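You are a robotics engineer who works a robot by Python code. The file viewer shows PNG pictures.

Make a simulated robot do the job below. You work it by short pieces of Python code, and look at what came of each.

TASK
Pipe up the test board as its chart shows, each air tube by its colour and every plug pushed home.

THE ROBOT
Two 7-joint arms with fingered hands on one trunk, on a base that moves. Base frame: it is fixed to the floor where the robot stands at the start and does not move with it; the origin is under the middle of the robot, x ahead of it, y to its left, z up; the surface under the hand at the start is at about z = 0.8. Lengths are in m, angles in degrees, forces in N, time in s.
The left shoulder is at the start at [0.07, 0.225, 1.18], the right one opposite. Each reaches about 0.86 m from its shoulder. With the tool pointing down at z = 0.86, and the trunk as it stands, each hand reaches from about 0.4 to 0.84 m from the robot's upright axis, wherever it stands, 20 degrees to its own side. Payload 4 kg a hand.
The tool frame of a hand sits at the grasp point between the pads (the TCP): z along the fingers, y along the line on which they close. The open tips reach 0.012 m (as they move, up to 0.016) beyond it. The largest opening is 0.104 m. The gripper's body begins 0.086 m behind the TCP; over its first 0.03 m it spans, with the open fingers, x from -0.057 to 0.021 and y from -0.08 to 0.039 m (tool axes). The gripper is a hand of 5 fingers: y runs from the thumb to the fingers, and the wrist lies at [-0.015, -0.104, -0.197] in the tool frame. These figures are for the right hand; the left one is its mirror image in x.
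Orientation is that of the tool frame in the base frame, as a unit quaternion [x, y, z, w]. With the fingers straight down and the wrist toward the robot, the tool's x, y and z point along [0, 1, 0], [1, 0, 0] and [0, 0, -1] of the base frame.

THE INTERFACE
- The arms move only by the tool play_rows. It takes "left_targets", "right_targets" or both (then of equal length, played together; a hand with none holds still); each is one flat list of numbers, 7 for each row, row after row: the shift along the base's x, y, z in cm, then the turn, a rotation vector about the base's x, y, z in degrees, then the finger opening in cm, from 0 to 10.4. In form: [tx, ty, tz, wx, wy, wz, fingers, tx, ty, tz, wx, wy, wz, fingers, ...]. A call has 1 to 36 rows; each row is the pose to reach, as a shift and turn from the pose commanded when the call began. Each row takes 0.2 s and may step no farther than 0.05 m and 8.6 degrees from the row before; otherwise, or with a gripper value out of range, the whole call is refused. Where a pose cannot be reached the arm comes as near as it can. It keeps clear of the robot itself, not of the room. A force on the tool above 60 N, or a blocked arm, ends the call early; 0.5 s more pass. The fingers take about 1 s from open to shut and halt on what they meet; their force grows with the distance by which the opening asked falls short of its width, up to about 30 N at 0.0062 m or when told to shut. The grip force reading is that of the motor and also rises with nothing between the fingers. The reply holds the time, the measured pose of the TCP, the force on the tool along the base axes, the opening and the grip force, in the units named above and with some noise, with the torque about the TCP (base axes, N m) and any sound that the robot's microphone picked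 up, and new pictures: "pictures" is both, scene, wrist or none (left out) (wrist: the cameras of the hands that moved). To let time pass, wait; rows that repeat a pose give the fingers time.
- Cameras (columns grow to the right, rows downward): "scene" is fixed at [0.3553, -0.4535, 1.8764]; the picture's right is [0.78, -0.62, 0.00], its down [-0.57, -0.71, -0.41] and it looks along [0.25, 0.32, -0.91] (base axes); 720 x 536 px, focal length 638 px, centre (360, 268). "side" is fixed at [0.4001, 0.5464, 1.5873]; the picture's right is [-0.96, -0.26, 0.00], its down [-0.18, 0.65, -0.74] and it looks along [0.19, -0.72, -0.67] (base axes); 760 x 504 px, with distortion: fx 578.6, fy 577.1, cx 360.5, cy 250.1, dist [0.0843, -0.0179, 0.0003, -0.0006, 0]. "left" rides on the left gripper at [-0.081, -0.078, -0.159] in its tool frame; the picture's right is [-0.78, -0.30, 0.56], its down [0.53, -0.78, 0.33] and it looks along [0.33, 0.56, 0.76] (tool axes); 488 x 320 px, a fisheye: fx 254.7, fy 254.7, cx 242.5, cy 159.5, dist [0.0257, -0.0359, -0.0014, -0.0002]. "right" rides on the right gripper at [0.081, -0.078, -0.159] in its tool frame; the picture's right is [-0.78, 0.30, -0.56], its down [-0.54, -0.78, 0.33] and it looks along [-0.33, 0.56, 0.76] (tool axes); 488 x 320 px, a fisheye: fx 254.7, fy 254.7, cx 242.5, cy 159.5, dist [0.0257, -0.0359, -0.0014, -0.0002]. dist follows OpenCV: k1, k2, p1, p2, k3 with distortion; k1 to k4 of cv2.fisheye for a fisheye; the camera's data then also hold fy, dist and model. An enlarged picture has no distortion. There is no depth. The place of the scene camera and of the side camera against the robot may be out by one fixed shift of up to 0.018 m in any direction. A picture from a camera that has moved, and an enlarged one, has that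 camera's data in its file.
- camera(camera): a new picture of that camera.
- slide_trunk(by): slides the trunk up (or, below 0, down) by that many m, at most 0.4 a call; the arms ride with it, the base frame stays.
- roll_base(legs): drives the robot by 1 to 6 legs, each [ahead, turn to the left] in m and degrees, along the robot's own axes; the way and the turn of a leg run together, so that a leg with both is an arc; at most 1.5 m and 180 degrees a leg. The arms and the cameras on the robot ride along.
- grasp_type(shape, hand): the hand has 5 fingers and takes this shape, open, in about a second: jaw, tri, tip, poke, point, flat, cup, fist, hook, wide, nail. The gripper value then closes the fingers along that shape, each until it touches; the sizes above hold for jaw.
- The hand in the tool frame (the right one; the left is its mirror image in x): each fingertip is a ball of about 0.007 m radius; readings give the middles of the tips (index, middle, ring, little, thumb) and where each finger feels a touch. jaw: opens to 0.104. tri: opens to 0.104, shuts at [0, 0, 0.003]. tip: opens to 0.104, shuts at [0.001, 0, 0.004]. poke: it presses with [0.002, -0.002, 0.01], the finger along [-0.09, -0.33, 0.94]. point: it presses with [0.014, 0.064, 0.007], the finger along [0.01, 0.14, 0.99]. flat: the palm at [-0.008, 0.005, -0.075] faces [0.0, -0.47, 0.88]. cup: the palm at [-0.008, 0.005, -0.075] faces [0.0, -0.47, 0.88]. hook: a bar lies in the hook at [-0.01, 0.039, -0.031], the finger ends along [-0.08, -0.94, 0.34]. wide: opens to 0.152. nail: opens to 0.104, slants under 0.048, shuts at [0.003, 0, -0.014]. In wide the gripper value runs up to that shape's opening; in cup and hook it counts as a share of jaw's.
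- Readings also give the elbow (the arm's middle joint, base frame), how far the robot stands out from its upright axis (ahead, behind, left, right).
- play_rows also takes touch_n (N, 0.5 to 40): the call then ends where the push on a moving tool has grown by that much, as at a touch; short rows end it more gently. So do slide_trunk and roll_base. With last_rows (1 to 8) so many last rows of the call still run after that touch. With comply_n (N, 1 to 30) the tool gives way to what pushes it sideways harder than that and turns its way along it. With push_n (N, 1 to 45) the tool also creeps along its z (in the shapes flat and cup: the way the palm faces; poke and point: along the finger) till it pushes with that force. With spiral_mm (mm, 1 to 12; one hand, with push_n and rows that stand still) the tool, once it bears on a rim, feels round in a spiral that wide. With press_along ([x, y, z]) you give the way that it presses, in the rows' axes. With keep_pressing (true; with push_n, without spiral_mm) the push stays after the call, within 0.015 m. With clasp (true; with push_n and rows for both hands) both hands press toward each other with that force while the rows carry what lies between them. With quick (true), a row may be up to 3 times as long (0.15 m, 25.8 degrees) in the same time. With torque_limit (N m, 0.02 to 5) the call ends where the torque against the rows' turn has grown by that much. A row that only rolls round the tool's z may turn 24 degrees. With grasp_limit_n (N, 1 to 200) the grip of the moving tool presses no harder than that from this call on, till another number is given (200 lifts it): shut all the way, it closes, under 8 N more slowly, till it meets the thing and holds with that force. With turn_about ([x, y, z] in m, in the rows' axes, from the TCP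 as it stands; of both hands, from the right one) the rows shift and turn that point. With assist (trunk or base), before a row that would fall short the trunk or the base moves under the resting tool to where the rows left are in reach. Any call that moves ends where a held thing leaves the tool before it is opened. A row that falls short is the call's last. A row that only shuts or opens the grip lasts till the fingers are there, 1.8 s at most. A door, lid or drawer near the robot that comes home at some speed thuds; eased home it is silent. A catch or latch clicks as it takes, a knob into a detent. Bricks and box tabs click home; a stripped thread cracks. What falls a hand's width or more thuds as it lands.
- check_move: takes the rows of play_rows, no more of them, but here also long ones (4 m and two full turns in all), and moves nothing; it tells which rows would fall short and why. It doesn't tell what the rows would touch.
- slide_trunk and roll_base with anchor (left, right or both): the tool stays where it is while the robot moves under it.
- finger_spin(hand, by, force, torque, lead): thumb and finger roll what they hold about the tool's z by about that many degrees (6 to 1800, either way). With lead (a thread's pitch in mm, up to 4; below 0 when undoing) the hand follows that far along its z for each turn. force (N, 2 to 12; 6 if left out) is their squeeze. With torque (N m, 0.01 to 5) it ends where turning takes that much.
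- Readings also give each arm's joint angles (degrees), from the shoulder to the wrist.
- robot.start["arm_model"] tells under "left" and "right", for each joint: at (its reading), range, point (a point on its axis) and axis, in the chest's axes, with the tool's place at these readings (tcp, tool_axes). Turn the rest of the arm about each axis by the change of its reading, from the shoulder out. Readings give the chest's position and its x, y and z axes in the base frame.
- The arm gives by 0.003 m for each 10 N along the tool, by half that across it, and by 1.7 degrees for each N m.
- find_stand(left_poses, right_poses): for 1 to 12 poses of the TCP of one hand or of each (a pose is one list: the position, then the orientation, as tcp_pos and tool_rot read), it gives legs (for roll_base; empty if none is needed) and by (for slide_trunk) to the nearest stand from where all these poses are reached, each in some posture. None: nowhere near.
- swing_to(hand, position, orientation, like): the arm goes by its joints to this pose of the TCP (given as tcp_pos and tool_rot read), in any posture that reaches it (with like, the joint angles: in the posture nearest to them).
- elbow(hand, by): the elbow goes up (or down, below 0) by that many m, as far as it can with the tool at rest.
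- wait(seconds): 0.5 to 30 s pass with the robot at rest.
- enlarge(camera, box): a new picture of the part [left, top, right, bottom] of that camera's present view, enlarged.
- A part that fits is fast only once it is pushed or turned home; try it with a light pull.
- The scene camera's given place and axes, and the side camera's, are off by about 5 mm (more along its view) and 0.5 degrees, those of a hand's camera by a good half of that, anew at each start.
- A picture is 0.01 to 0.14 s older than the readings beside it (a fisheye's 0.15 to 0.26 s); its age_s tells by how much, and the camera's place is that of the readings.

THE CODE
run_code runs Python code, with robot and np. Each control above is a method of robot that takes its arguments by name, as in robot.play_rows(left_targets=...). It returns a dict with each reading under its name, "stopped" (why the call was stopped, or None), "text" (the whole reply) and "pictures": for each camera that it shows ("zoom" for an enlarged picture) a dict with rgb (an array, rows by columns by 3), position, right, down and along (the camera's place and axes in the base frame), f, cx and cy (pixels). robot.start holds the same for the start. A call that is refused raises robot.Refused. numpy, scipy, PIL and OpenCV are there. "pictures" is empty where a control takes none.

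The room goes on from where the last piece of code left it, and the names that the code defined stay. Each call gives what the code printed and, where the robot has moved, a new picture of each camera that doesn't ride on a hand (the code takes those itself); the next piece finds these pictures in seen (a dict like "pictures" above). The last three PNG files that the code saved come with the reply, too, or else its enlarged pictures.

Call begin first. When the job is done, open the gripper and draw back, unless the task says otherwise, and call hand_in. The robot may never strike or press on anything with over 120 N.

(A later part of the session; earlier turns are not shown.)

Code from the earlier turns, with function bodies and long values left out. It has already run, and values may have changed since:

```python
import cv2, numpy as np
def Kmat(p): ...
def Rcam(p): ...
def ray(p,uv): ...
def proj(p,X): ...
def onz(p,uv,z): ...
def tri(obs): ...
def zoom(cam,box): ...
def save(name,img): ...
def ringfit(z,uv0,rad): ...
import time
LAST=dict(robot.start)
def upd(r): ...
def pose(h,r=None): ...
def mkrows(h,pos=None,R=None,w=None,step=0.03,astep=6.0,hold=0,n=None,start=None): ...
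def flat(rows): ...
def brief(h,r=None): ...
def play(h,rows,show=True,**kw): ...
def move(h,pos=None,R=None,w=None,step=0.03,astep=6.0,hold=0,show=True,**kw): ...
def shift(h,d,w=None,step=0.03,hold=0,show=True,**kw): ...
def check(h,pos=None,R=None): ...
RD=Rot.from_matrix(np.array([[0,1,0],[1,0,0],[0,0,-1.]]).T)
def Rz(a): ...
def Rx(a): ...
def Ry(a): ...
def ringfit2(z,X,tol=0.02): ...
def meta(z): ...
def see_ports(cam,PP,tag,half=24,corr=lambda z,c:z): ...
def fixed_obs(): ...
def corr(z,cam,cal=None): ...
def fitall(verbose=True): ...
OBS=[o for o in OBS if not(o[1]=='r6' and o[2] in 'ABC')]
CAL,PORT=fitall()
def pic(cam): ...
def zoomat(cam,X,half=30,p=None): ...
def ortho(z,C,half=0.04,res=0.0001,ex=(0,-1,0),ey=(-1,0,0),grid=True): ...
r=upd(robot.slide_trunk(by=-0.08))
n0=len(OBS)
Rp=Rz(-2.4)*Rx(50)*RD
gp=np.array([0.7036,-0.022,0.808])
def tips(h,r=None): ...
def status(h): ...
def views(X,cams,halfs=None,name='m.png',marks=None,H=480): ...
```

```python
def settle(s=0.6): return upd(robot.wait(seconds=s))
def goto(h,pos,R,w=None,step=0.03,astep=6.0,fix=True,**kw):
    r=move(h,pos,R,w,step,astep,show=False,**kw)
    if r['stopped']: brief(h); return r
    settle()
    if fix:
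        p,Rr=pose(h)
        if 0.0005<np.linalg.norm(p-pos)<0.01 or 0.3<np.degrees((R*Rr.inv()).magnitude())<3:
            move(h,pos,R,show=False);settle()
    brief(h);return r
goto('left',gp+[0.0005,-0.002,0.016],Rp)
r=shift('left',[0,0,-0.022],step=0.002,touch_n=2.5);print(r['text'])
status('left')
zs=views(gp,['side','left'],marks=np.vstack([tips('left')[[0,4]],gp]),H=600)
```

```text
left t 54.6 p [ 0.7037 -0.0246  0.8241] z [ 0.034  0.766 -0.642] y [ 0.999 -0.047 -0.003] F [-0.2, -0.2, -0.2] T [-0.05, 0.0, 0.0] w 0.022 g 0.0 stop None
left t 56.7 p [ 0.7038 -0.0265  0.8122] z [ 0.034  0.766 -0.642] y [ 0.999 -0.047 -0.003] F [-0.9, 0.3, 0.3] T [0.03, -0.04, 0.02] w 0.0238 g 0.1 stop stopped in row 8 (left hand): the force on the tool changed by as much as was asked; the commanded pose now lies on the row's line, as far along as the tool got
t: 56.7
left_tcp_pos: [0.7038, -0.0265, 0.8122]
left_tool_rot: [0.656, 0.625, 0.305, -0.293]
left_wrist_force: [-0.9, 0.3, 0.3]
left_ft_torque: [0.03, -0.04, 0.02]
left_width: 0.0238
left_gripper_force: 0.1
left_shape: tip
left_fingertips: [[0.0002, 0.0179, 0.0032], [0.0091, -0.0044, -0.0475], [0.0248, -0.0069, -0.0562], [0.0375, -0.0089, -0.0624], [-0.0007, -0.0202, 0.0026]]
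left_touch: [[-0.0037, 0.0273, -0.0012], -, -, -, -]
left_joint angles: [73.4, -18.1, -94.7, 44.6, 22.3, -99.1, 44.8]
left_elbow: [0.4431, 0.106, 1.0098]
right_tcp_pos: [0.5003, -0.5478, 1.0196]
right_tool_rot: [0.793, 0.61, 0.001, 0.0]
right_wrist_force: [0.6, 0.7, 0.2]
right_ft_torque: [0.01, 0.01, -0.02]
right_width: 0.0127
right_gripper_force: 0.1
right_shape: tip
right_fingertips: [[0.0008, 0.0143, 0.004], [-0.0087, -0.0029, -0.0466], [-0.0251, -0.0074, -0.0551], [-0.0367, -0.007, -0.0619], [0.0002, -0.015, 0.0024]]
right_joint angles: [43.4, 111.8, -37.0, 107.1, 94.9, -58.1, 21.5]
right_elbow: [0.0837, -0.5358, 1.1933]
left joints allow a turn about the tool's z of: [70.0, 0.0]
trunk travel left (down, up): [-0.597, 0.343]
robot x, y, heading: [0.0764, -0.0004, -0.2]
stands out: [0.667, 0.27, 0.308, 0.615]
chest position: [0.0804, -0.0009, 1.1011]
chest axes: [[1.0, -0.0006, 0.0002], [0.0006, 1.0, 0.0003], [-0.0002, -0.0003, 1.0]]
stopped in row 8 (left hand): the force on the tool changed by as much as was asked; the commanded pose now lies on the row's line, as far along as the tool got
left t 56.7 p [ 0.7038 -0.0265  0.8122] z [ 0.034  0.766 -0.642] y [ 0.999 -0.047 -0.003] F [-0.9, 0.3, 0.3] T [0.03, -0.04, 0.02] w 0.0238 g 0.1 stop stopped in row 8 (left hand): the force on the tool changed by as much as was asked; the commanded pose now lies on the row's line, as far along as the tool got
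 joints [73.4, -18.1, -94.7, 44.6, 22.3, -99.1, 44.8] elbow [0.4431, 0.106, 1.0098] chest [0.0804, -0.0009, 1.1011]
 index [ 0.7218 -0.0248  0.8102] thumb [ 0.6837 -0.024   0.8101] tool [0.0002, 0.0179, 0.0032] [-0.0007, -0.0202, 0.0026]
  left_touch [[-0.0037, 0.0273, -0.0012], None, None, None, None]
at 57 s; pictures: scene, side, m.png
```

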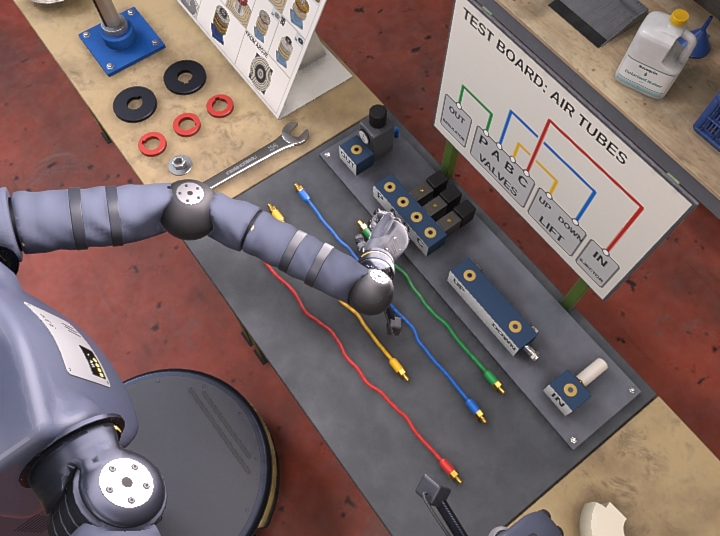

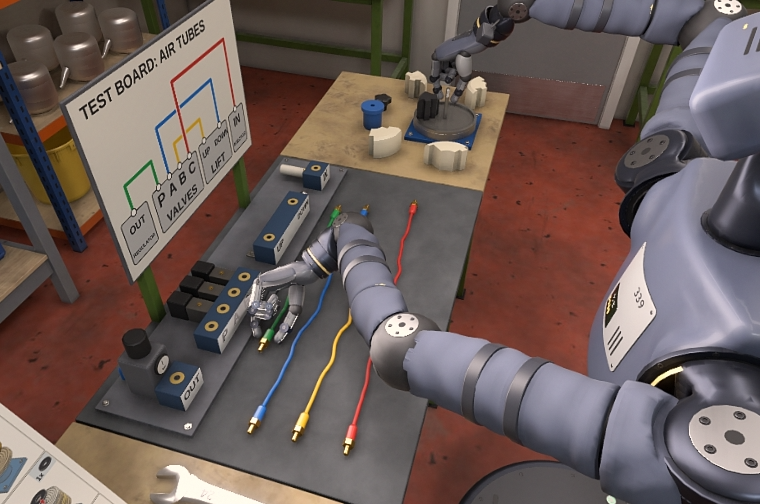

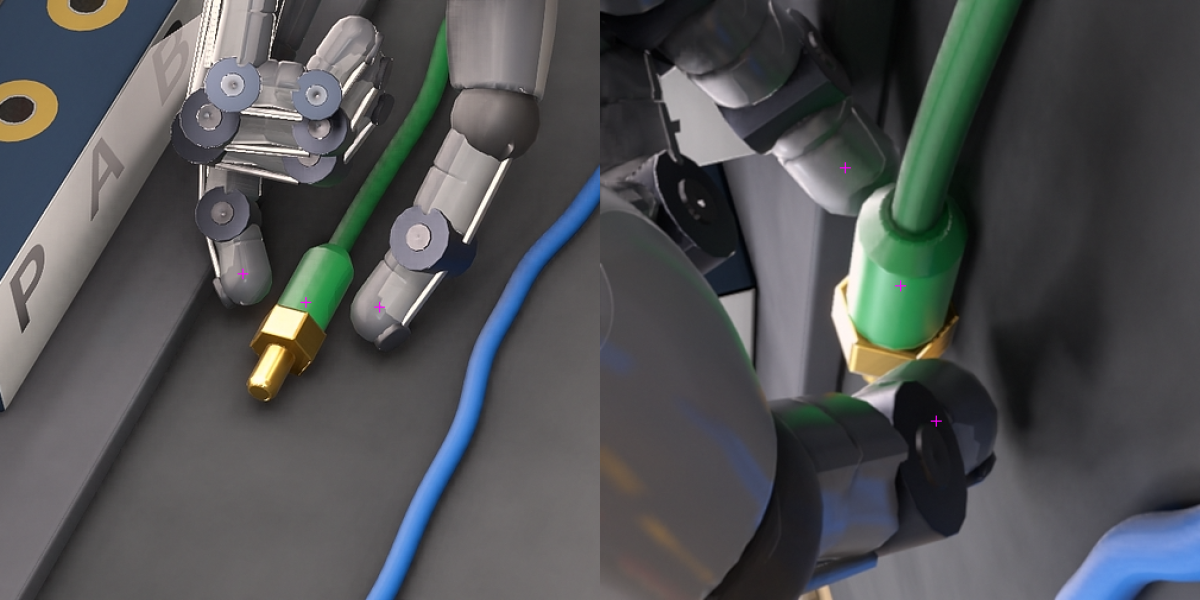

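```python
shift('left',[-0.001,0.001,0.001],w=2.0,hold=3);settle()
r=shift('left',[0,0,-0.012],step=0.0015,touch_n=2.5)
status('left');settle();print(LAST.get('left_mean force'))
zs=views(gp,['side','left'],marks=np.vstack([tips('left')[[0,4]],gp]),H=600)
```

```text
left t 57.8 p [ 0.703  -0.0237  0.8129] z [ 0.034  0.766 -0.642] y [ 0.999 -0.047 -0.003] F [-0.3, 0.6, -0.2] T [0.01, 0.0, -0.02] w 0.0181 g 0.0 stop None
left t 59.7 p [ 0.7035 -0.0251  0.8118] z [ 0.035  0.767 -0.641] y [ 0.999 -0.047 -0.002] F [-0.7, 0.2, 1.0] T [0.02, -0.02, -0.01] w 0.0195 g 0.0 stop stopped in row 4 (left hand): the force on the tool changed by as much as was asked; the commanded pose now lies on the row's line, as far along as the tool got
left t 59.7 p [ 0.7035 -0.0251  0.8118] z [ 0.035  0.767 -0.641] y [ 0.999 -0.047 -0.002] F [-0.7, 0.2, 1.0] T [0.02, -0.02, -0.01] w 0.0195 g 0.0 stop stopped in row 4 (left hand): the force on the tool changed by as much as was asked; the commanded pose now lies on the row's line, as far along as the tool got
 joints [73.3, -17.8, -94.7, 45.0, 22.2, -99.2, 45.0] elbow [0.4467, 0.1028, 1.01] chest [0.0805, -0.0009, 1.1012]
 index [ 0.7195 -0.0228  0.8093] thumb [ 0.6856 -0.0213  0.8098] tool [0.0001, 0.0159, 0.0039] [0.0003, -0.0181, 0.0036]
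  left_touch [[-0.0031, 0.0297, -0.0148], None, None, None, None]
[-0.13, -0.03, 0.96]
at 60 s; pictures: scene, side, m.png
```

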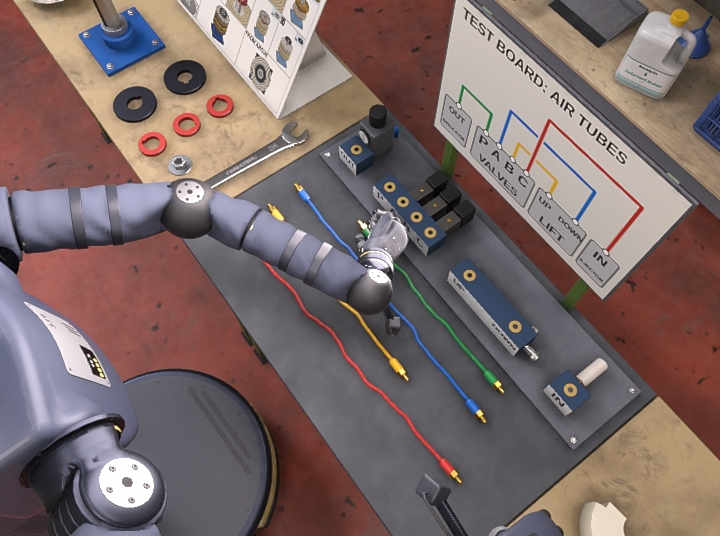

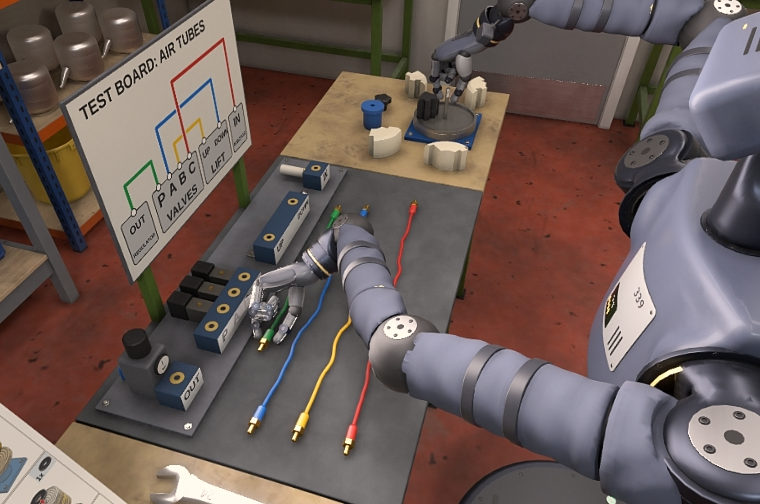

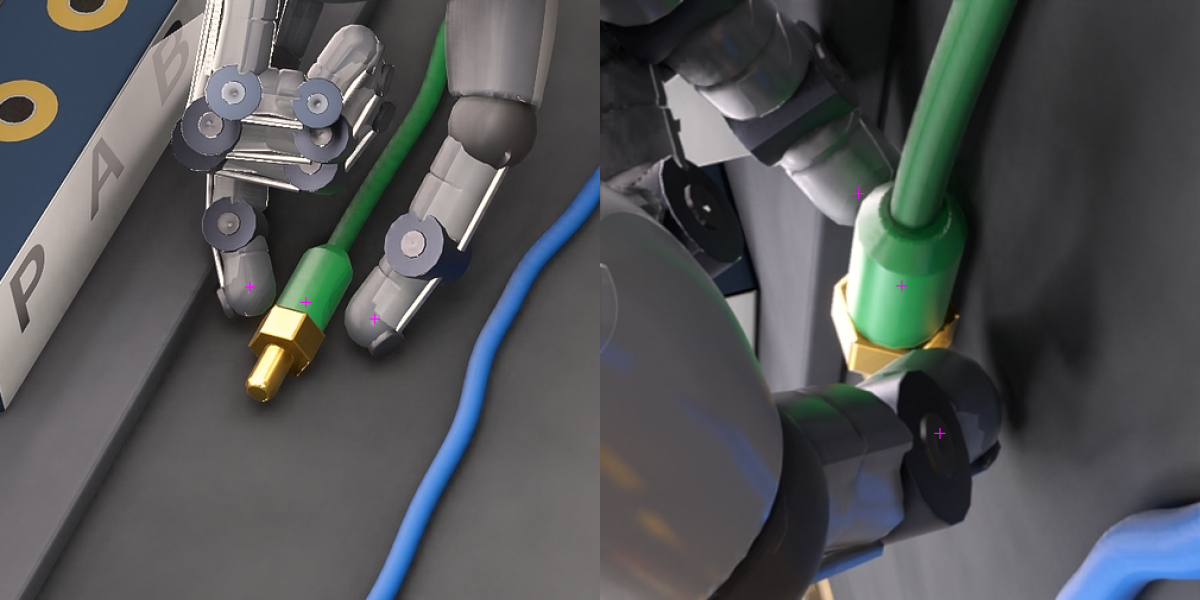

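```python
shift('left',[-0.003,0,0.0005],w=2.0,hold=1);settle()
r=shift('left',[0,0,-0.008],step=0.001,touch_n=2.5)
status('left');settle();print(LAST.get('left_mean force'))
zs=views(gp,['side','left'],marks=np.vstack([tips('left')[[0,4]],gp]),H=600)
```

```text
left t 60.9 p [ 0.6998 -0.024   0.8114] z [ 0.035  0.767 -0.641] y [ 0.999 -0.047 -0.002] F [0.4, 0.0, -0.1] T [0.03, -0.07, -0.01] w 0.0188 g 0.2 stop None
left t 63.1 p [ 0.6999 -0.0246  0.8098] z [ 0.034  0.767 -0.64 ] y [ 0.999 -0.047 -0.003] F [-0.6, -0.6, -0.3] T [0.0, 0.01, 0.0] w 0.0217 g 0.0 stop stopped in row 6 (left hand): the force on the tool changed by as much as was asked; the commanded pose now lies on the row's line, as far along as the tool got
left t 63.1 p [ 0.6999 -0.0246  0.8098] z [ 0.034  0.767 -0.64 ] y [ 0.999 -0.047 -0.003] F [-0.6, -0.6, -0.3] T [0.0, 0.01, 0.0] w 0.0217 g 0.0 stop stopped in row 6 (left hand): the force on the tool changed by as much as was asked; the commanded pose now lies on the row's line, as far along as the tool got
 joints [73.0, -17.5, -94.6, 46.1, 22.0, -99.9, 45.3] elbow [0.4437, 0.1064, 1.0093] chest [0.0806, -0.0009, 1.1011]
 index [ 0.717  -0.0224  0.8074] thumb [ 0.682  -0.0208  0.8078] tool [0.0001, 0.017, 0.0038] [0.0003, -0.0181, 0.0036]
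  left_touch [None, None, None, None, [-0.0029, -0.0206, 0.0118]]
[-0.18, -0.36, 0.71]
at 64 s; pictures: scene, side, m.png
```

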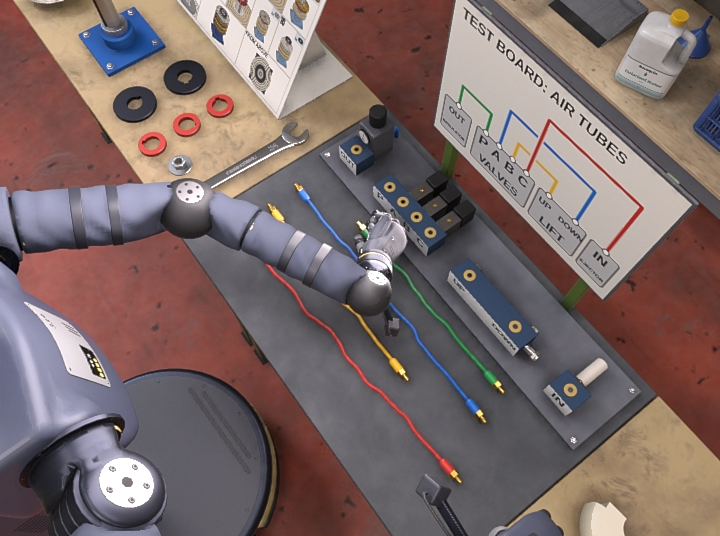

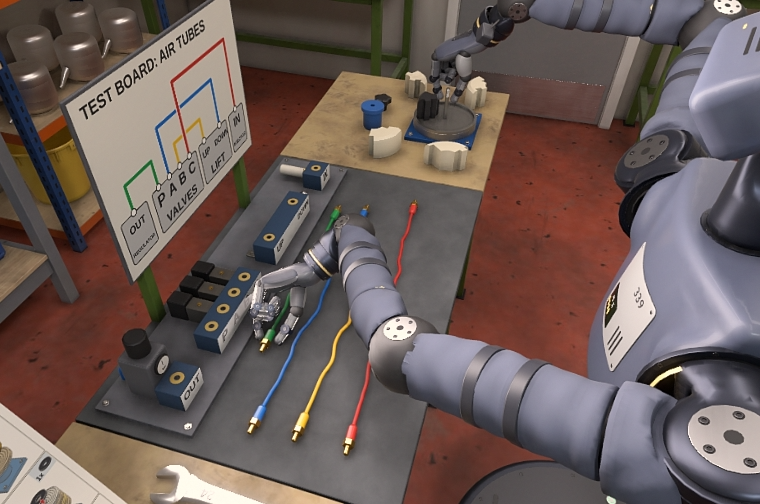

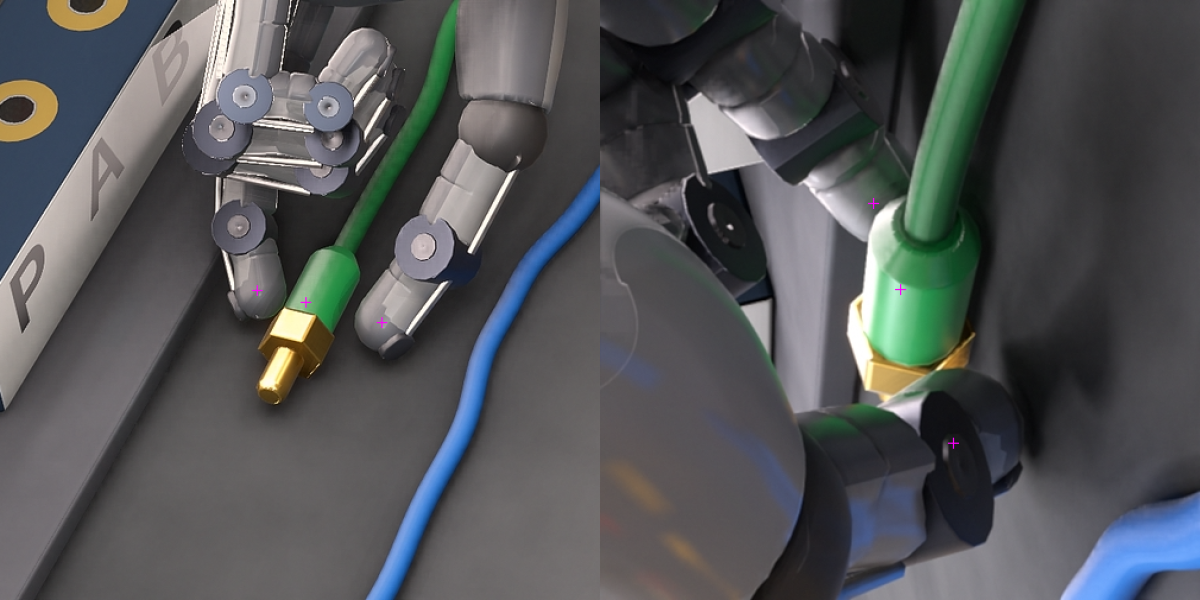

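```python
def grip(h,w,lim=None,n=2,**kw):
    k=dict(kw)
    if lim: k['grasp_limit_n']=lim
    return play(h,[[0,0,0,0,0,0,w]]*n,**k)
grip('left',0,6);status('left')
grip('left',0,20);status('left')
shift('left',[0,0,0.03],step=0.006);settle();status('left')
zs=views(pose('left')[0],['scene','side','left'],marks=tips('left')[[0,4]],H=500)
```

```text
left t 65.0 p [ 0.6994 -0.0242  0.8101] z [ 0.034  0.767 -0.64 ] y [ 0.999 -0.047 -0.003] F [0.7, -0.1, 0.5] T [0.01, -0.03, -0.01] w 0.0134 g 5.9 stop None
left t 65.0 p [ 0.6994 -0.0242  0.8101] z [ 0.034  0.767 -0.64 ] y [ 0.999 -0.047 -0.003] F [0.7, -0.1, 0.5] T [0.01, -0.03, -0.01] w 0.0134 g 5.9 stop None
 joints [73.1, -17.3, -94.6, 46.5, 22.0, -100.1, 45.4] elbow [0.4447, 0.1086, 1.0113] chest [0.0807, -0.0009, 1.1012]
 index [ 0.7134 -0.0221  0.8073] thumb [ 0.6851 -0.0218  0.8081] tool [-0.0003, 0.0139, 0.0039] [-0.0005, -0.0144, 0.0026]
  left_touch [[-0.001, 0.0097, 0.0052], None, None, None, [-0.0011, -0.0083, 0.0047]]
left t 65.9 p [ 0.6996 -0.0251  0.8098] z [ 0.034  0.767 -0.64 ] y [ 0.999 -0.047 -0.003] F [0.3, -0.4, 2.3] T [0.01, 0.0, 0.02] w 0.0128 g 20.6 stop None
left t 65.9 p [ 0.6996 -0.0251  0.8098] z [ 0.034  0.767 -0.64 ] y [ 0.999 -0.047 -0.003] F [0.3, -0.4, 2.3] T [0.01, 0.0, 0.02] w 0.0128 g 20.6 stop None
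 joints [73.1, -17.3, -94.6, 46.5, 22.0, -100.1, 45.4] elbow [0.4447, 0.1086, 1.0113] chest [0.0806, -0.0009, 1.1012]
 index [ 0.7127 -0.024   0.8061] thumb [ 0.688  -0.0219  0.8088] tool [-0.0017, 0.013, 0.0036] [0.0009, -0.0117, 0.0027]
  left_touch [[-0.0012, 0.0096, 0.0036], None, None, None, [-0.0007, -0.008, 0.0043]]
left t 67.3 p [ 0.7008 -0.025   0.8275] z [ 0.034  0.766 -0.642] y [ 0.999 -0.047 -0.003] F [0.1, 0.4, -0.1] T [0.01, 0.03, -0.02] w 0.0 g 7.4 stop stopped in row 5 (left hand): the held thing left the tool; the commanded pose is now the measured one
left t 67.9 p [ 0.7008 -0.0248  0.8277] z [ 0.034  0.767 -0.64 ] y [ 0.999 -0.047 -0.003] F [0.1, -0.6, -0.1] T [0.01, -0.01, 0.01] w 0.0 g 19.8 stop None
 joints [74.5, -16.6, -93.4, 48.4, 22.3, -101.6, 44.4] elbow [0.4469, 0.1114, 1.017] chest [0.0807, -0.0009, 1.1012]
 index [ 0.7054 -0.0234  0.8239] thumb [ 0.6986 -0.0212  0.8278] tool [-0.0019, 0.0045, 0.0037] [0.0023, -0.0024, 0.0026]
  left_touch [[-0.0012, 0.0096, 0.0036], None, None, None, [-0.0007, -0.008, 0.0043]]
at 68 s; pictures: scene, side, m.png
```

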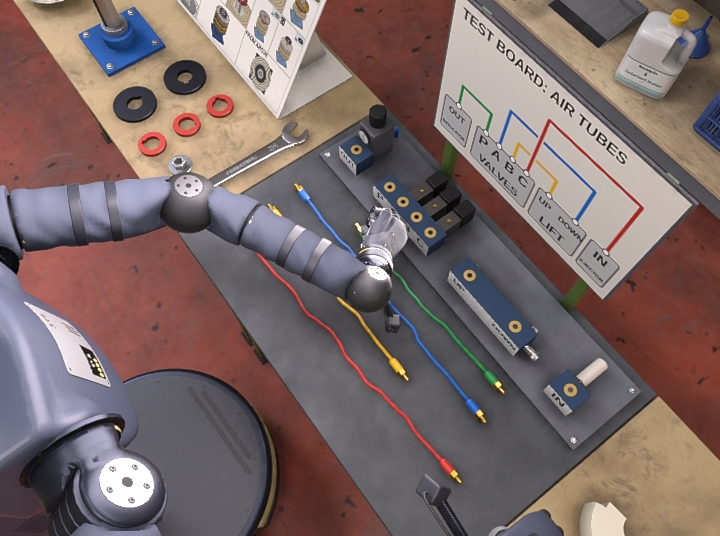

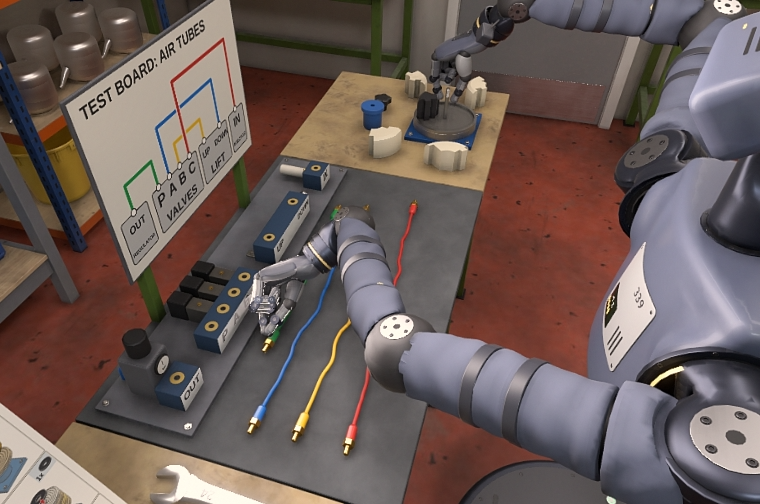

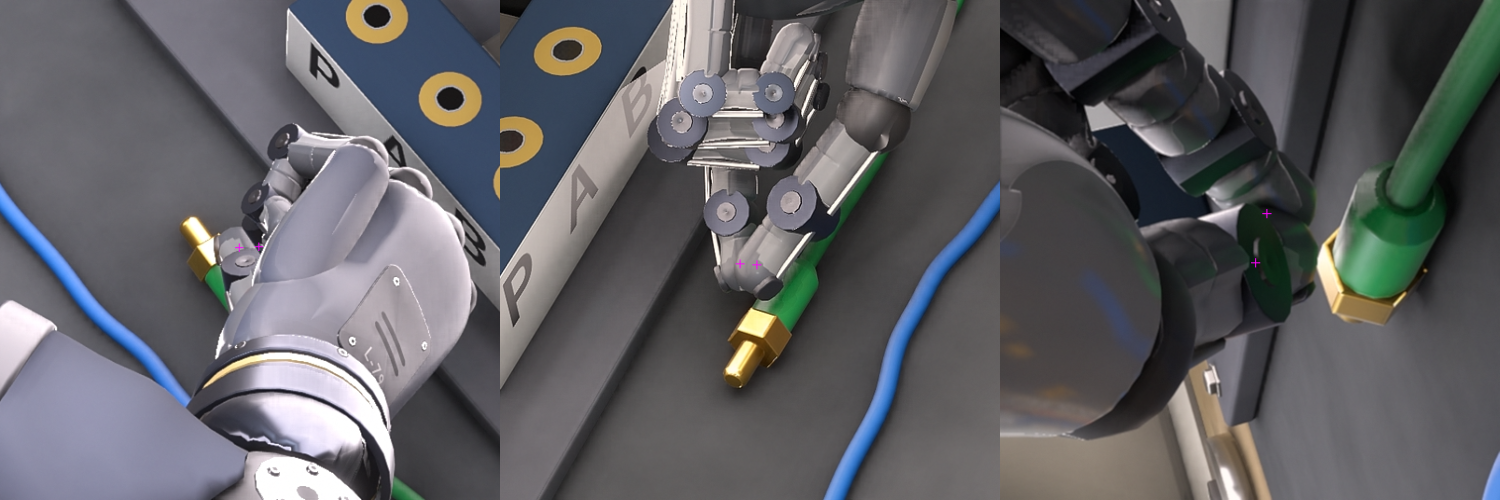

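```python
from scipy.optimize import minimize
HUE={'green':(55,85),'blue':(100,118),'yellow':(14,34),'red':(170,186)}
def plugmask(rgb,col):
    hsv=cv2.cvtColor(cv2.GaussianBlur(rgb,(0,0),0.8),cv2.COLOR_RGB2HSV).astype(int);H,S,V=hsv[...,0],hsv[...,1],hsv[...,2]
    lo,hi=HUE[col];Hh=np.where(H<hi-180,H+180,H)
    c=(Hh>=lo)&(Hh<=hi)&(S>(120 if col=='blue' else 75))&(V>(110 if col=='blue' else 40))
    b=(H>=10)&(H<=34)&(S>75)&(V>35)
    m=(c|b).astype(np.uint8)
    m=cv2.morphologyEx(m,cv2.MORPH_CLOSE,np.ones((5,5),np.uint8))
    return m
SEG=[(0,3.2,1,4),(1,4,13,4),(13,8.2,22,8.2),(22,7.1,42,7.1),(42,7.1,47,3.6),(47,3,52,3)]
ANG=np.linspace(0,2*np.pi,20,endpoint=False)
def plugpolys(z,tip,d):
    a=np.cross(d,[0.31,0.52,0.8]);a/=np.linalg.norm(a);b=np.cross(d,a)
    circ=np.outer(np.cos(ANG),a)+np.outer(np.sin(ANG),b);out=[]
    for s0,r0,s1,r1 in SEG:
        X=np.vstack([tip-d*s0/1000+circ*r0/1000,tip-d*s1/1000+circ*r1/1000])
        out.append(cv2.convexHull(np.round(proj(z,X)*16).astype(np.int32)))
    return out
def plugrender(z,tip,d,shape):
    m=np.zeros(shape,np.uint8)
    for p in plugpolys(z,tip,d): cv2.fillConvexPoly(m,p,255,cv2.LINE_8,4)
    return m
def fitplug(zs,col,tip,d,zfix=None,lam=0.45,name='m.png',H=480,extra=None):
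    tip=np.array(tip,float);d=np.array(d,float);d/=np.linalg.norm(d)
    Ws=[]
    for z in zs:
        m=plugmask(z['rgb'],col).astype(np.float32);sc=z['f']/np.dot(tip-z['position'],z['along'])/1000
        Ws.append((cv2.GaussianBlur(m*(1+lam)-lam,(0,0),max(1,0.3*sc))/sc**2))
    if zfix is None:
        a=np.cross(d,[0.31,0.52,0.8]);a/=np.linalg.norm(a);b=np.cross(d,a)
    c0=tip-d*0.025
    def un(x):
        if zfix is not None:
            dd=Rz(x[2]*3).apply([d[0],d[1],0]);dd/=np.linalg.norm(dd);c=np.array([c0[0]+x[0]/1000,c0[1]+x[1]/1000,zfix])
        else:
            dd=d+(a*x[3]+b*x[4])*0.05;dd/=np.linalg.norm(dd);c=c0+x[:3]/1000
        return c+dd*0.025,dd
    def cost(x):
        t,dd=un(x);return -sum(float(w[plugrender(z,t,dd,w.shape)>0].sum()) for z,w in zip(zs,Ws))
    n=3 if zfix is not None else 5;x=np.zeros(n)
    for s in(4,1.5,0.7):
        o=minimize(cost,x,method='Nelder-Mead',options=dict(initial_simplex=np.vstack([x,x+np.eye(n)*s]),xatol=0.04,fatol=0.3,maxfev=300));x=o.x
    t,dd=un(x);out=[]
    for z in zs:
        im=z['rgb'].copy();cs,_=cv2.findContours(plugrender(z,t,dd,im.shape[:2]),cv2.RETR_EXTERNAL,cv2.CHAIN_APPROX_NONE)
        cv2.drawContours(im,cs,-1,(255,0,255),1)
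        if extra is not None:
            for u in np.atleast_2d(proj(z,extra)): cv2.drawMarker(im,(int(round(u[0])),int(round(u[1]))),(0,255,255),cv2.MARKER_CROSS,9,1)
        h,w=im.shape[:2];o_=(w-h)//2;out.append(cv2.resize(im[:,o_:o_+h],(H,H),interpolation=cv2.INTER_AREA))
    if name: save(name,np.hstack(out))
    print('plug tip',t,'dir',dd.round(3),'score',round(-o.fun/len(zs)))
    return t,dd
def shots(X,cams): return [zoomat(c,X,40 if c in('scene','side') else 55) for c in cams]
shift('left',[0,0,0.02],w=2.4,hold=2);settle()
t0=time.time()
tip,d=fitplug(shots(gp,['scene','side','left']),'green',[0.698,0.007,0.8075],[0.04,1,0]);print(time.time()-t0)
```

```text
left t 69.0 p [ 0.6992 -0.0244  0.8472] z [ 0.034  0.766 -0.642] y [ 0.999 -0.047 -0.003] F [-0.9, 0.0, 0.6] T [-0.02, -0.04, -0.03] w 0.0243 g 0.0 stop None
plug tip [0.6988 0.0076 0.8053] dir [0.128 0.992 0.013] score 117
6.483391761779785
at 70 s; pictures: scene, side, m.png
```

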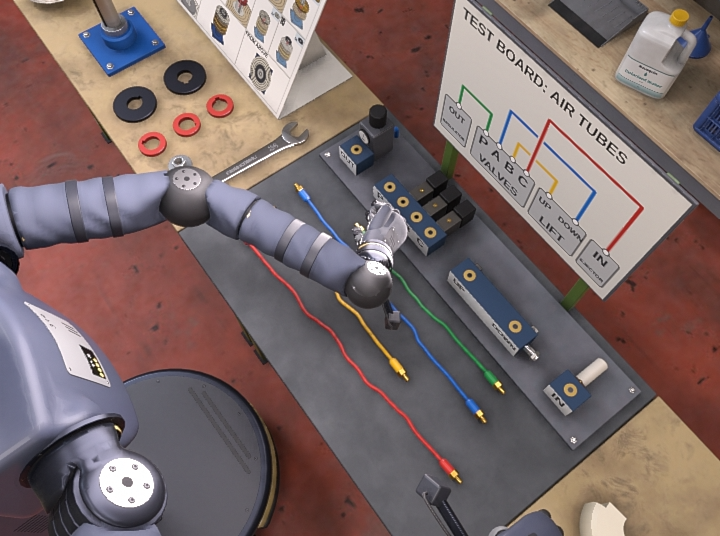

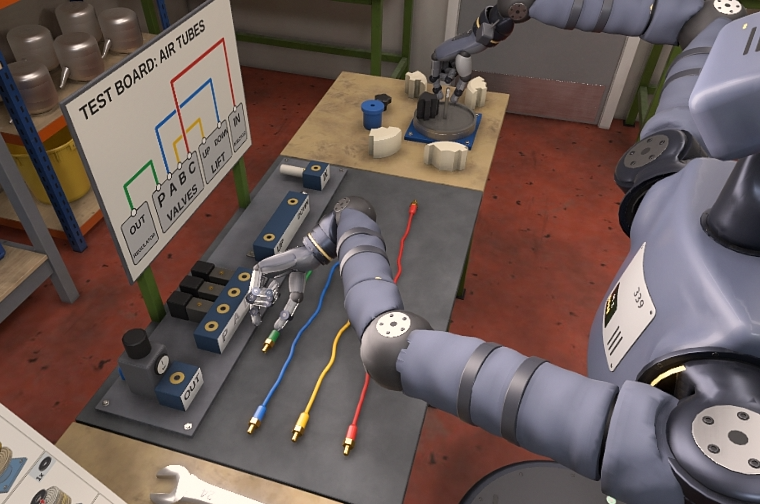

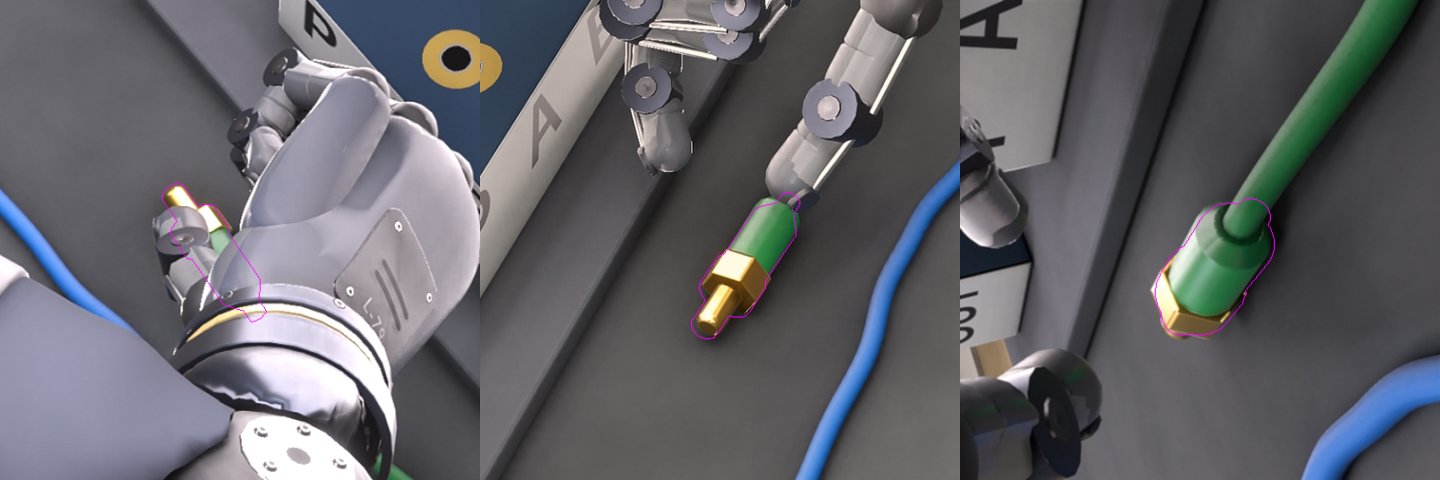

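```python
tip,d=fitplug(shots(gp,['side','left']),'green',tip,[0.07,1,0],zfix=0.807,lam=0.3,name='a.png')
def pickR(h,d,a):
    # plug tip toward the little-finger side; a = tilt from vertical
    if h=='left': return Rz(np.degrees(np.arctan2(-d[0],d[1])))*Rx(a)*RD
    return Rz(np.degrees(np.arctan2(d[0],-d[1])))*Rx(-a)*RD
TM=np.array([0,-0.0005,0.0033])
def down_on(h,c,R,w=2.2,up=0.012):
    p=c-R.apply(TM)
    goto(h,p+[0,0,up],R,w=w)
    r=shift(h,[0,0,-up-0.005],step=0.0015,touch_n=2.5);settle()
    print(' tips',tips(h)[[0,4]].round(4).tolist(),'touch',LAST.get(h+'_touch'),'F',LAST.get(h+'_mean force'))
Rp=pickR('left',d,50);c=tip-d*0.031
down_on('left',c,Rp)
grip('left',0,6);status('left')
shift('left',[0,0,0.01],step=0.003);settle();status('left')
zs=views(pose('left')[0],['side','left'],name='b.png')
settle(8);status('left')
zs=views(pose('left')[0],['side','left'],name='c.png')
```

```text
plug tip [0.6973 0.0071 0.807 ] dir [0.12  0.993 0.   ] score 308
left t 70.8 p [ 0.6941 -0.0263  0.8212] z [ 0.091  0.761 -0.643] y [ 0.993 -0.117  0.003] F [-0.4, 0.1, -0.4] T [0.0, 0.0, 0.02] w 0.0197 g 0.1 stop None
left t 73.3 p [ 0.6952 -0.0264  0.81  ] z [ 0.091  0.761 -0.643] y [ 0.993 -0.117  0.003] F [0.4, 0.8, 1.3] T [0.01, 0.03, -0.03] w 0.0203 g 0.0 stop stopped in row 10 (left hand): the force on the tool changed by as much as was asked; the commanded pose now lies on the row's line, as far along as the tool got
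 tips [[0.7126, -0.025, 0.8077], [0.6764, -0.022, 0.8081]] touch [None, None, None, None, [-0.0026, -0.0223, 0.0125]] F [-0.37, 0.16, 1.2]
left t 75.0 p [ 0.6948 -0.0259  0.8099] z [ 0.091  0.761 -0.643] y [ 0.993 -0.117  0.003] F [0.1, -1.4, 0.3] T [0.0, 0.01, -0.02] w 0.0177 g 3.2 stop None
left t 75.0 p [ 0.6948 -0.0259  0.8099] z [ 0.091  0.761 -0.643] y [ 0.993 -0.117  0.003] F [0.1, -1.4, 0.3] T [0.0, 0.01, -0.02] w 0.0177 g 3.2 stop None
 joints [72.5, -14.0, -94.2, 54.1, 20.0, -100.6, 45.2] elbow [0.4514, 0.1239, 1.0075] chest [0.0807, -0.0009, 1.1011]
 index [ 0.7092 -0.0257  0.8081] thumb [ 0.6812 -0.0228  0.8086] tool [-0.0002, 0.0143, 0.0026] [0.0, -0.0139, 0.002]
  left_touch [[-0.0002, 0.0101, 0.0042], None, None, None, [-0.0003, -0.008, 0.0034]]
left t 76.2 p [ 0.6934 -0.0264  0.8198] z [ 0.092  0.759 -0.645] y [ 0.993 -0.118  0.003] F [-0.1, -0.3, -0.2] T [-0.03, 0.0, 0.0] w 0.0126 g 2.8 stop None
left t 76.8 p [ 0.6937 -0.0259  0.8198] z [ 0.091  0.761 -0.643] y [ 0.993 -0.117  0.003] F [0.4, -0.1, -0.7] T [0.01, 0.04, 0.0] w 0.0125 g 2.7 stop None
 joints [73.2, -13.6, -93.6, 55.3, 20.3, -101.6, 44.7] elbow [0.4534, 0.128, 1.0075] chest [0.0808, -0.0009, 1.1012]
 index [ 0.7079 -0.0252  0.817 ] thumb [ 0.6789 -0.0219  0.818 ] tool [-0.0007, 0.014, 0.0036] [0.0001, -0.0152, 0.0029]
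  left_touch [[-0.0006, 0.0094, 0.004], None, None, None, [-0.0016, -0.0092, 0.005]]
left t 84.8 p [ 0.6937 -0.026   0.8198] z [ 0.091  0.761 -0.643] y [ 0.993 -0.117  0.003] F [-0.9, 0.2, 0.5] T [0.04, 0.03, 0.01] w 0.0125 g 2.5 stop None
 joints [73.2, -13.6, -93.6, 55.3, 20.3, -101.6, 44.7] elbow [0.4534, 0.128, 1.0075] chest [0.0808, -0.001, 1.1012]
 index [ 0.7079 -0.0253  0.817 ] thumb [ 0.6789 -0.022   0.818 ] tool [-0.0007, 0.014, 0.0036] [0.0001, -0.0152, 0.0029]
  left_touch [[-0.0012, 0.0094, 0.0038], None, None, None, [-0.0006, -0.0085, 0.005]]
at 85 s; pictures: scene, side, a.png, b.png, c.png
```

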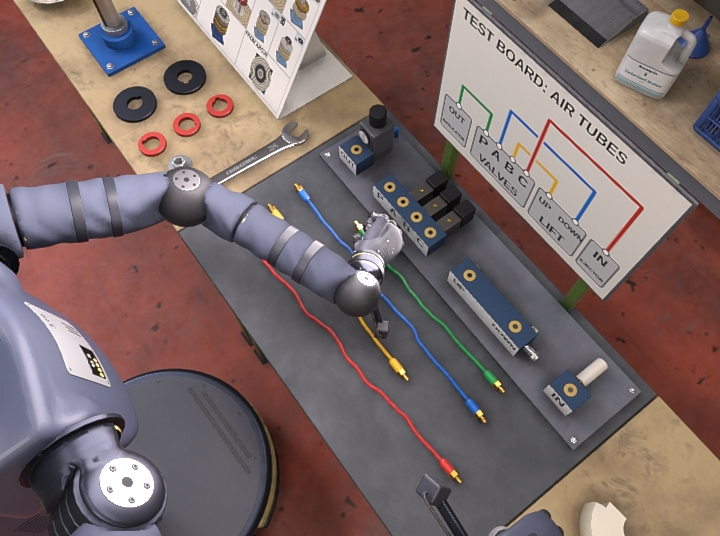

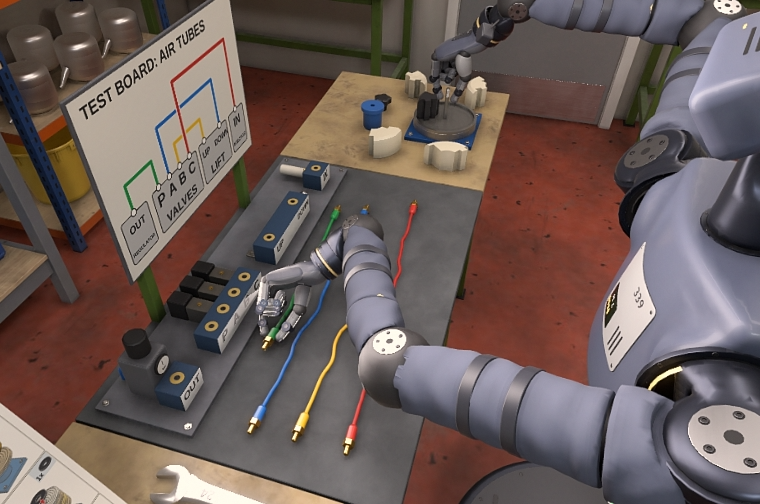

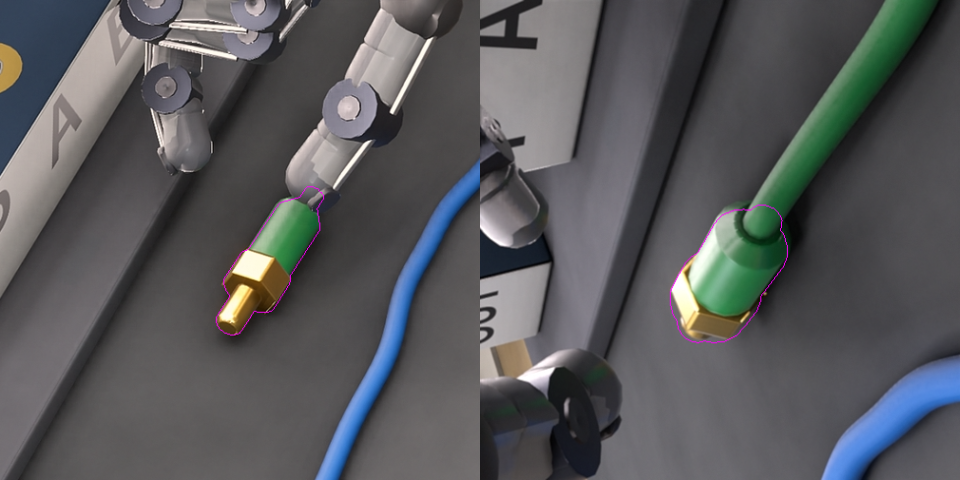

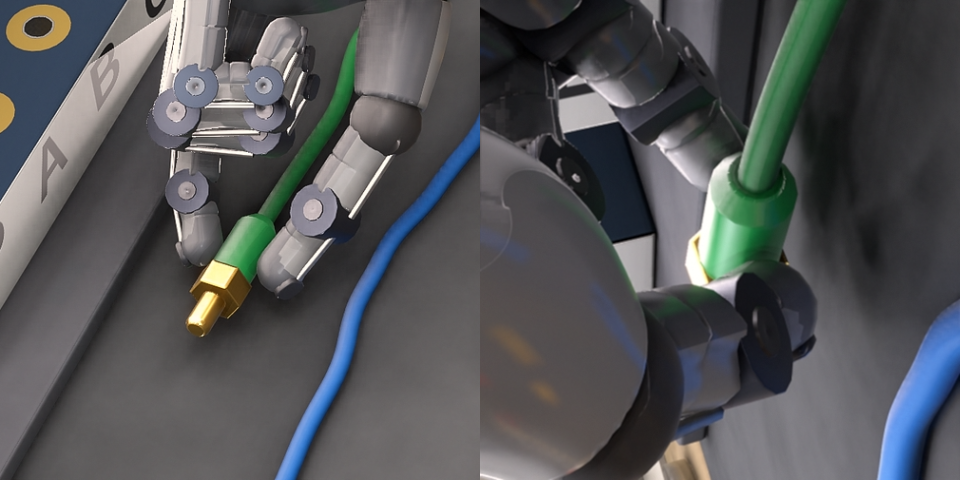

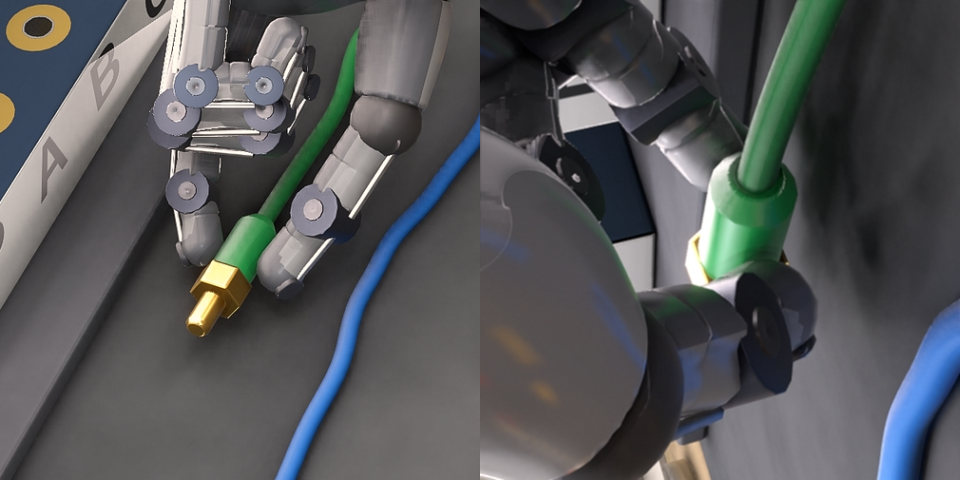

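```python
ims=[]
def fing(h):
    print('  w',LAST[h+'_width'],'g',LAST[h+'_gripper_force'],'tips',LAST[h+'_fingertips'][0],LAST[h+'_fingertips'][4],'touch',LAST.get(h+'_touch'))
for lim in(8,10,12,14):
    r=grip('left',0,lim,show=False);settle(2);print(lim,r['stopped']);fing('left')
    z=zoomat('side',pose('left')[0],25);ims.append(z['rgb'][:,128:632][::1,::1])
    t=LAST['left_fingertips']
    if LAST['left_width']<0.008 or abs(t[0][0]-t[4][0])>0.0025: break
save('m.png',cv2.resize(np.hstack(ims),None,fx=0.75,fy=0.75,interpolation=cv2.INTER_AREA))
```

```text
8 None
  w 0.0152 g 3.7 tips [-0.0001, 0.0145, 0.0043] [-0.0005, -0.014, 0.0035] touch [[-0.0013, 0.0086, 0.0026], None, None, None, [-0.0017, -0.0076, 0.0039]]
10 None
  w 0.0136 g 4.0 tips [-0.0001, 0.0145, 0.0043] [-0.0005, -0.014, 0.0035] touch [[-0.0009, 0.0094, 0.0044], None, None, None, [-0.0011, -0.0086, 0.0042]]
12 None
  w 0.0112 g 5.5 tips [0.0003, 0.0127, 0.0034] [0.0004, -0.0138, 0.0024] touch [[-0.0007, 0.0092, 0.004], None, None, None, [-0.0009, -0.0079, 0.0046]]
14 None
  w 0.0131 g 6.3 tips [-0.001, 0.0123, 0.0044] [0.001, -0.0126, 0.0037] touch [[-0.0007, 0.0083, 0.0043], None, None, None, [-0.0008, -0.0071, 0.0045]]
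at 95 s; pictures: scene, side, m.png
```

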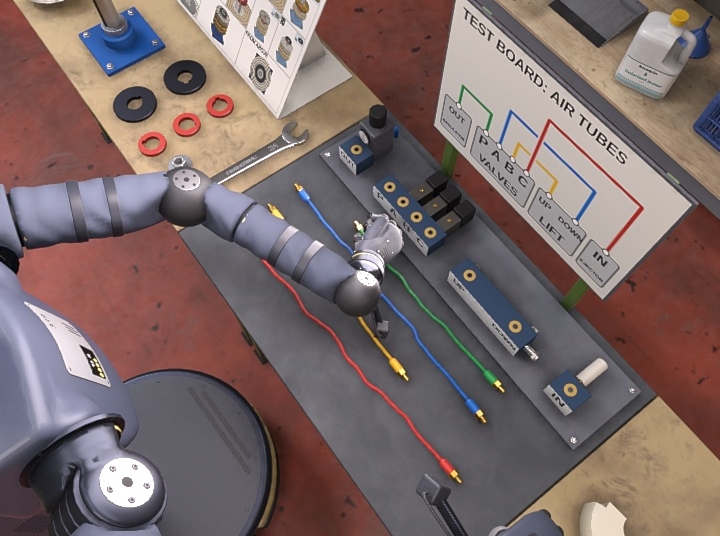

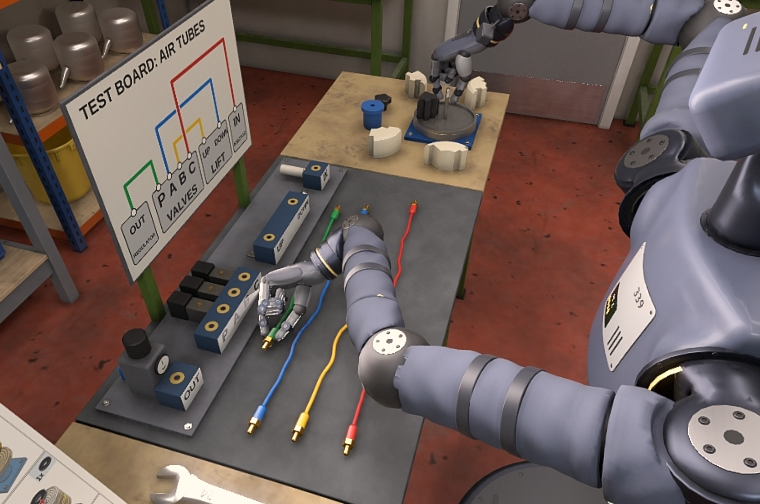

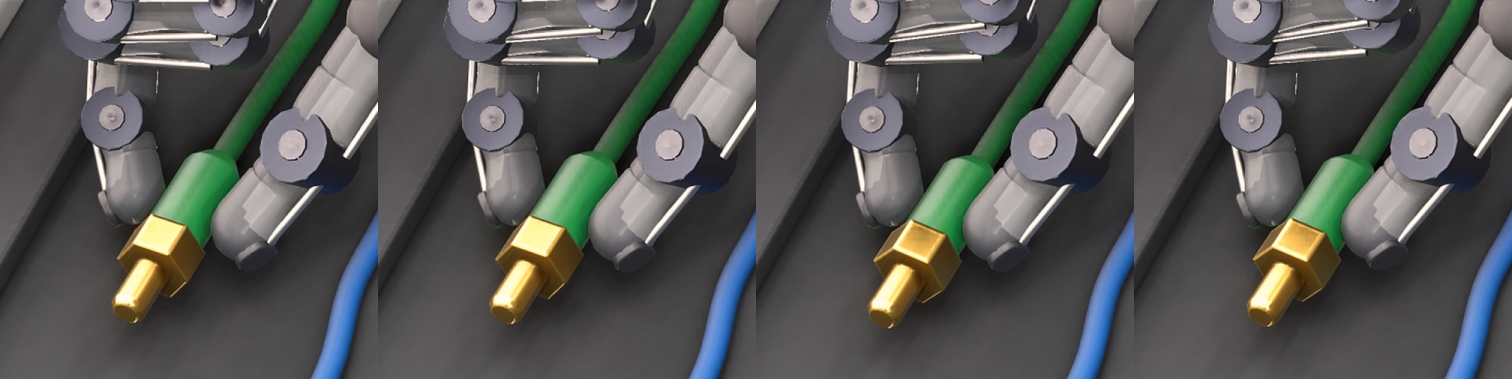

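```python
grip('left',0,11,show=False)
p,R=pose('left')
move('left',p+[-0.005,0.0,0.06],R,step=0.01)
r=move('left',[0.68,0.02,0.91],Rz(20)*Rx(-40)*RD,step=0.01,astep=4);settle();status('left')
zs=shots(pose('left')[0],['scene','side','left'])
p,R=pose('left')
tip,d=fitplug(zs,'green',p+R.apply(TM)+[0,0,-0.031],[0,0,-1],lam=0.2)
```

```text
left t 97.9 p [ 0.6902 -0.0255  0.8811] z [ 0.091  0.761 -0.643] y [ 0.993 -0.117  0.003] F [0.3, -1.2, -0.4] T [-0.02, 0.05, 0.01] w 0.013 g 4.8 stop None
left t 101.3 p [ 0.6832 -0.0022  0.8944] z [ 0.093  0.022 -0.995] y [0.986 0.136 0.096] F [0.5, -0.3, 0.6] T [0.02, 0.03, -0.02] w 0.0 g 0.1 stop stopped in row 15 (left hand): the held thing left the tool; the commanded pose is now the measured one
left t 101.9 p [ 0.6828 -0.0002  0.8962] z [ 0.094  0.019 -0.995] y [0.986 0.136 0.095] F [-0.2, 0.5, -0.6] T [-0.02, 0.03, 0.03] w 0.0 g 11.3 stop None
 joints [73.6, 13.7, -73.2, 93.1, 32.0, -95.5, 75.8] elbow [0.4636, 0.2847, 1.0171] chest [0.0802, -0.0006, 1.1024]
 index [ 0.6885 -0.001   0.8922] thumb [ 0.6793 -0.0006  0.893 ] tool [-0.0016, 0.0051, 0.0045] [0.0001, -0.0038, 0.0029]
  left_touch [[-0.0009, 0.0095, 0.0042], None, None, None, [-0.0006, -0.007, 0.0047]]
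plug tip [  9.8136  11.67   -20.2364] dir [ 0.7    0.628 -0.341] score 0
at 102 s; pictures: scene, side, m.png
```

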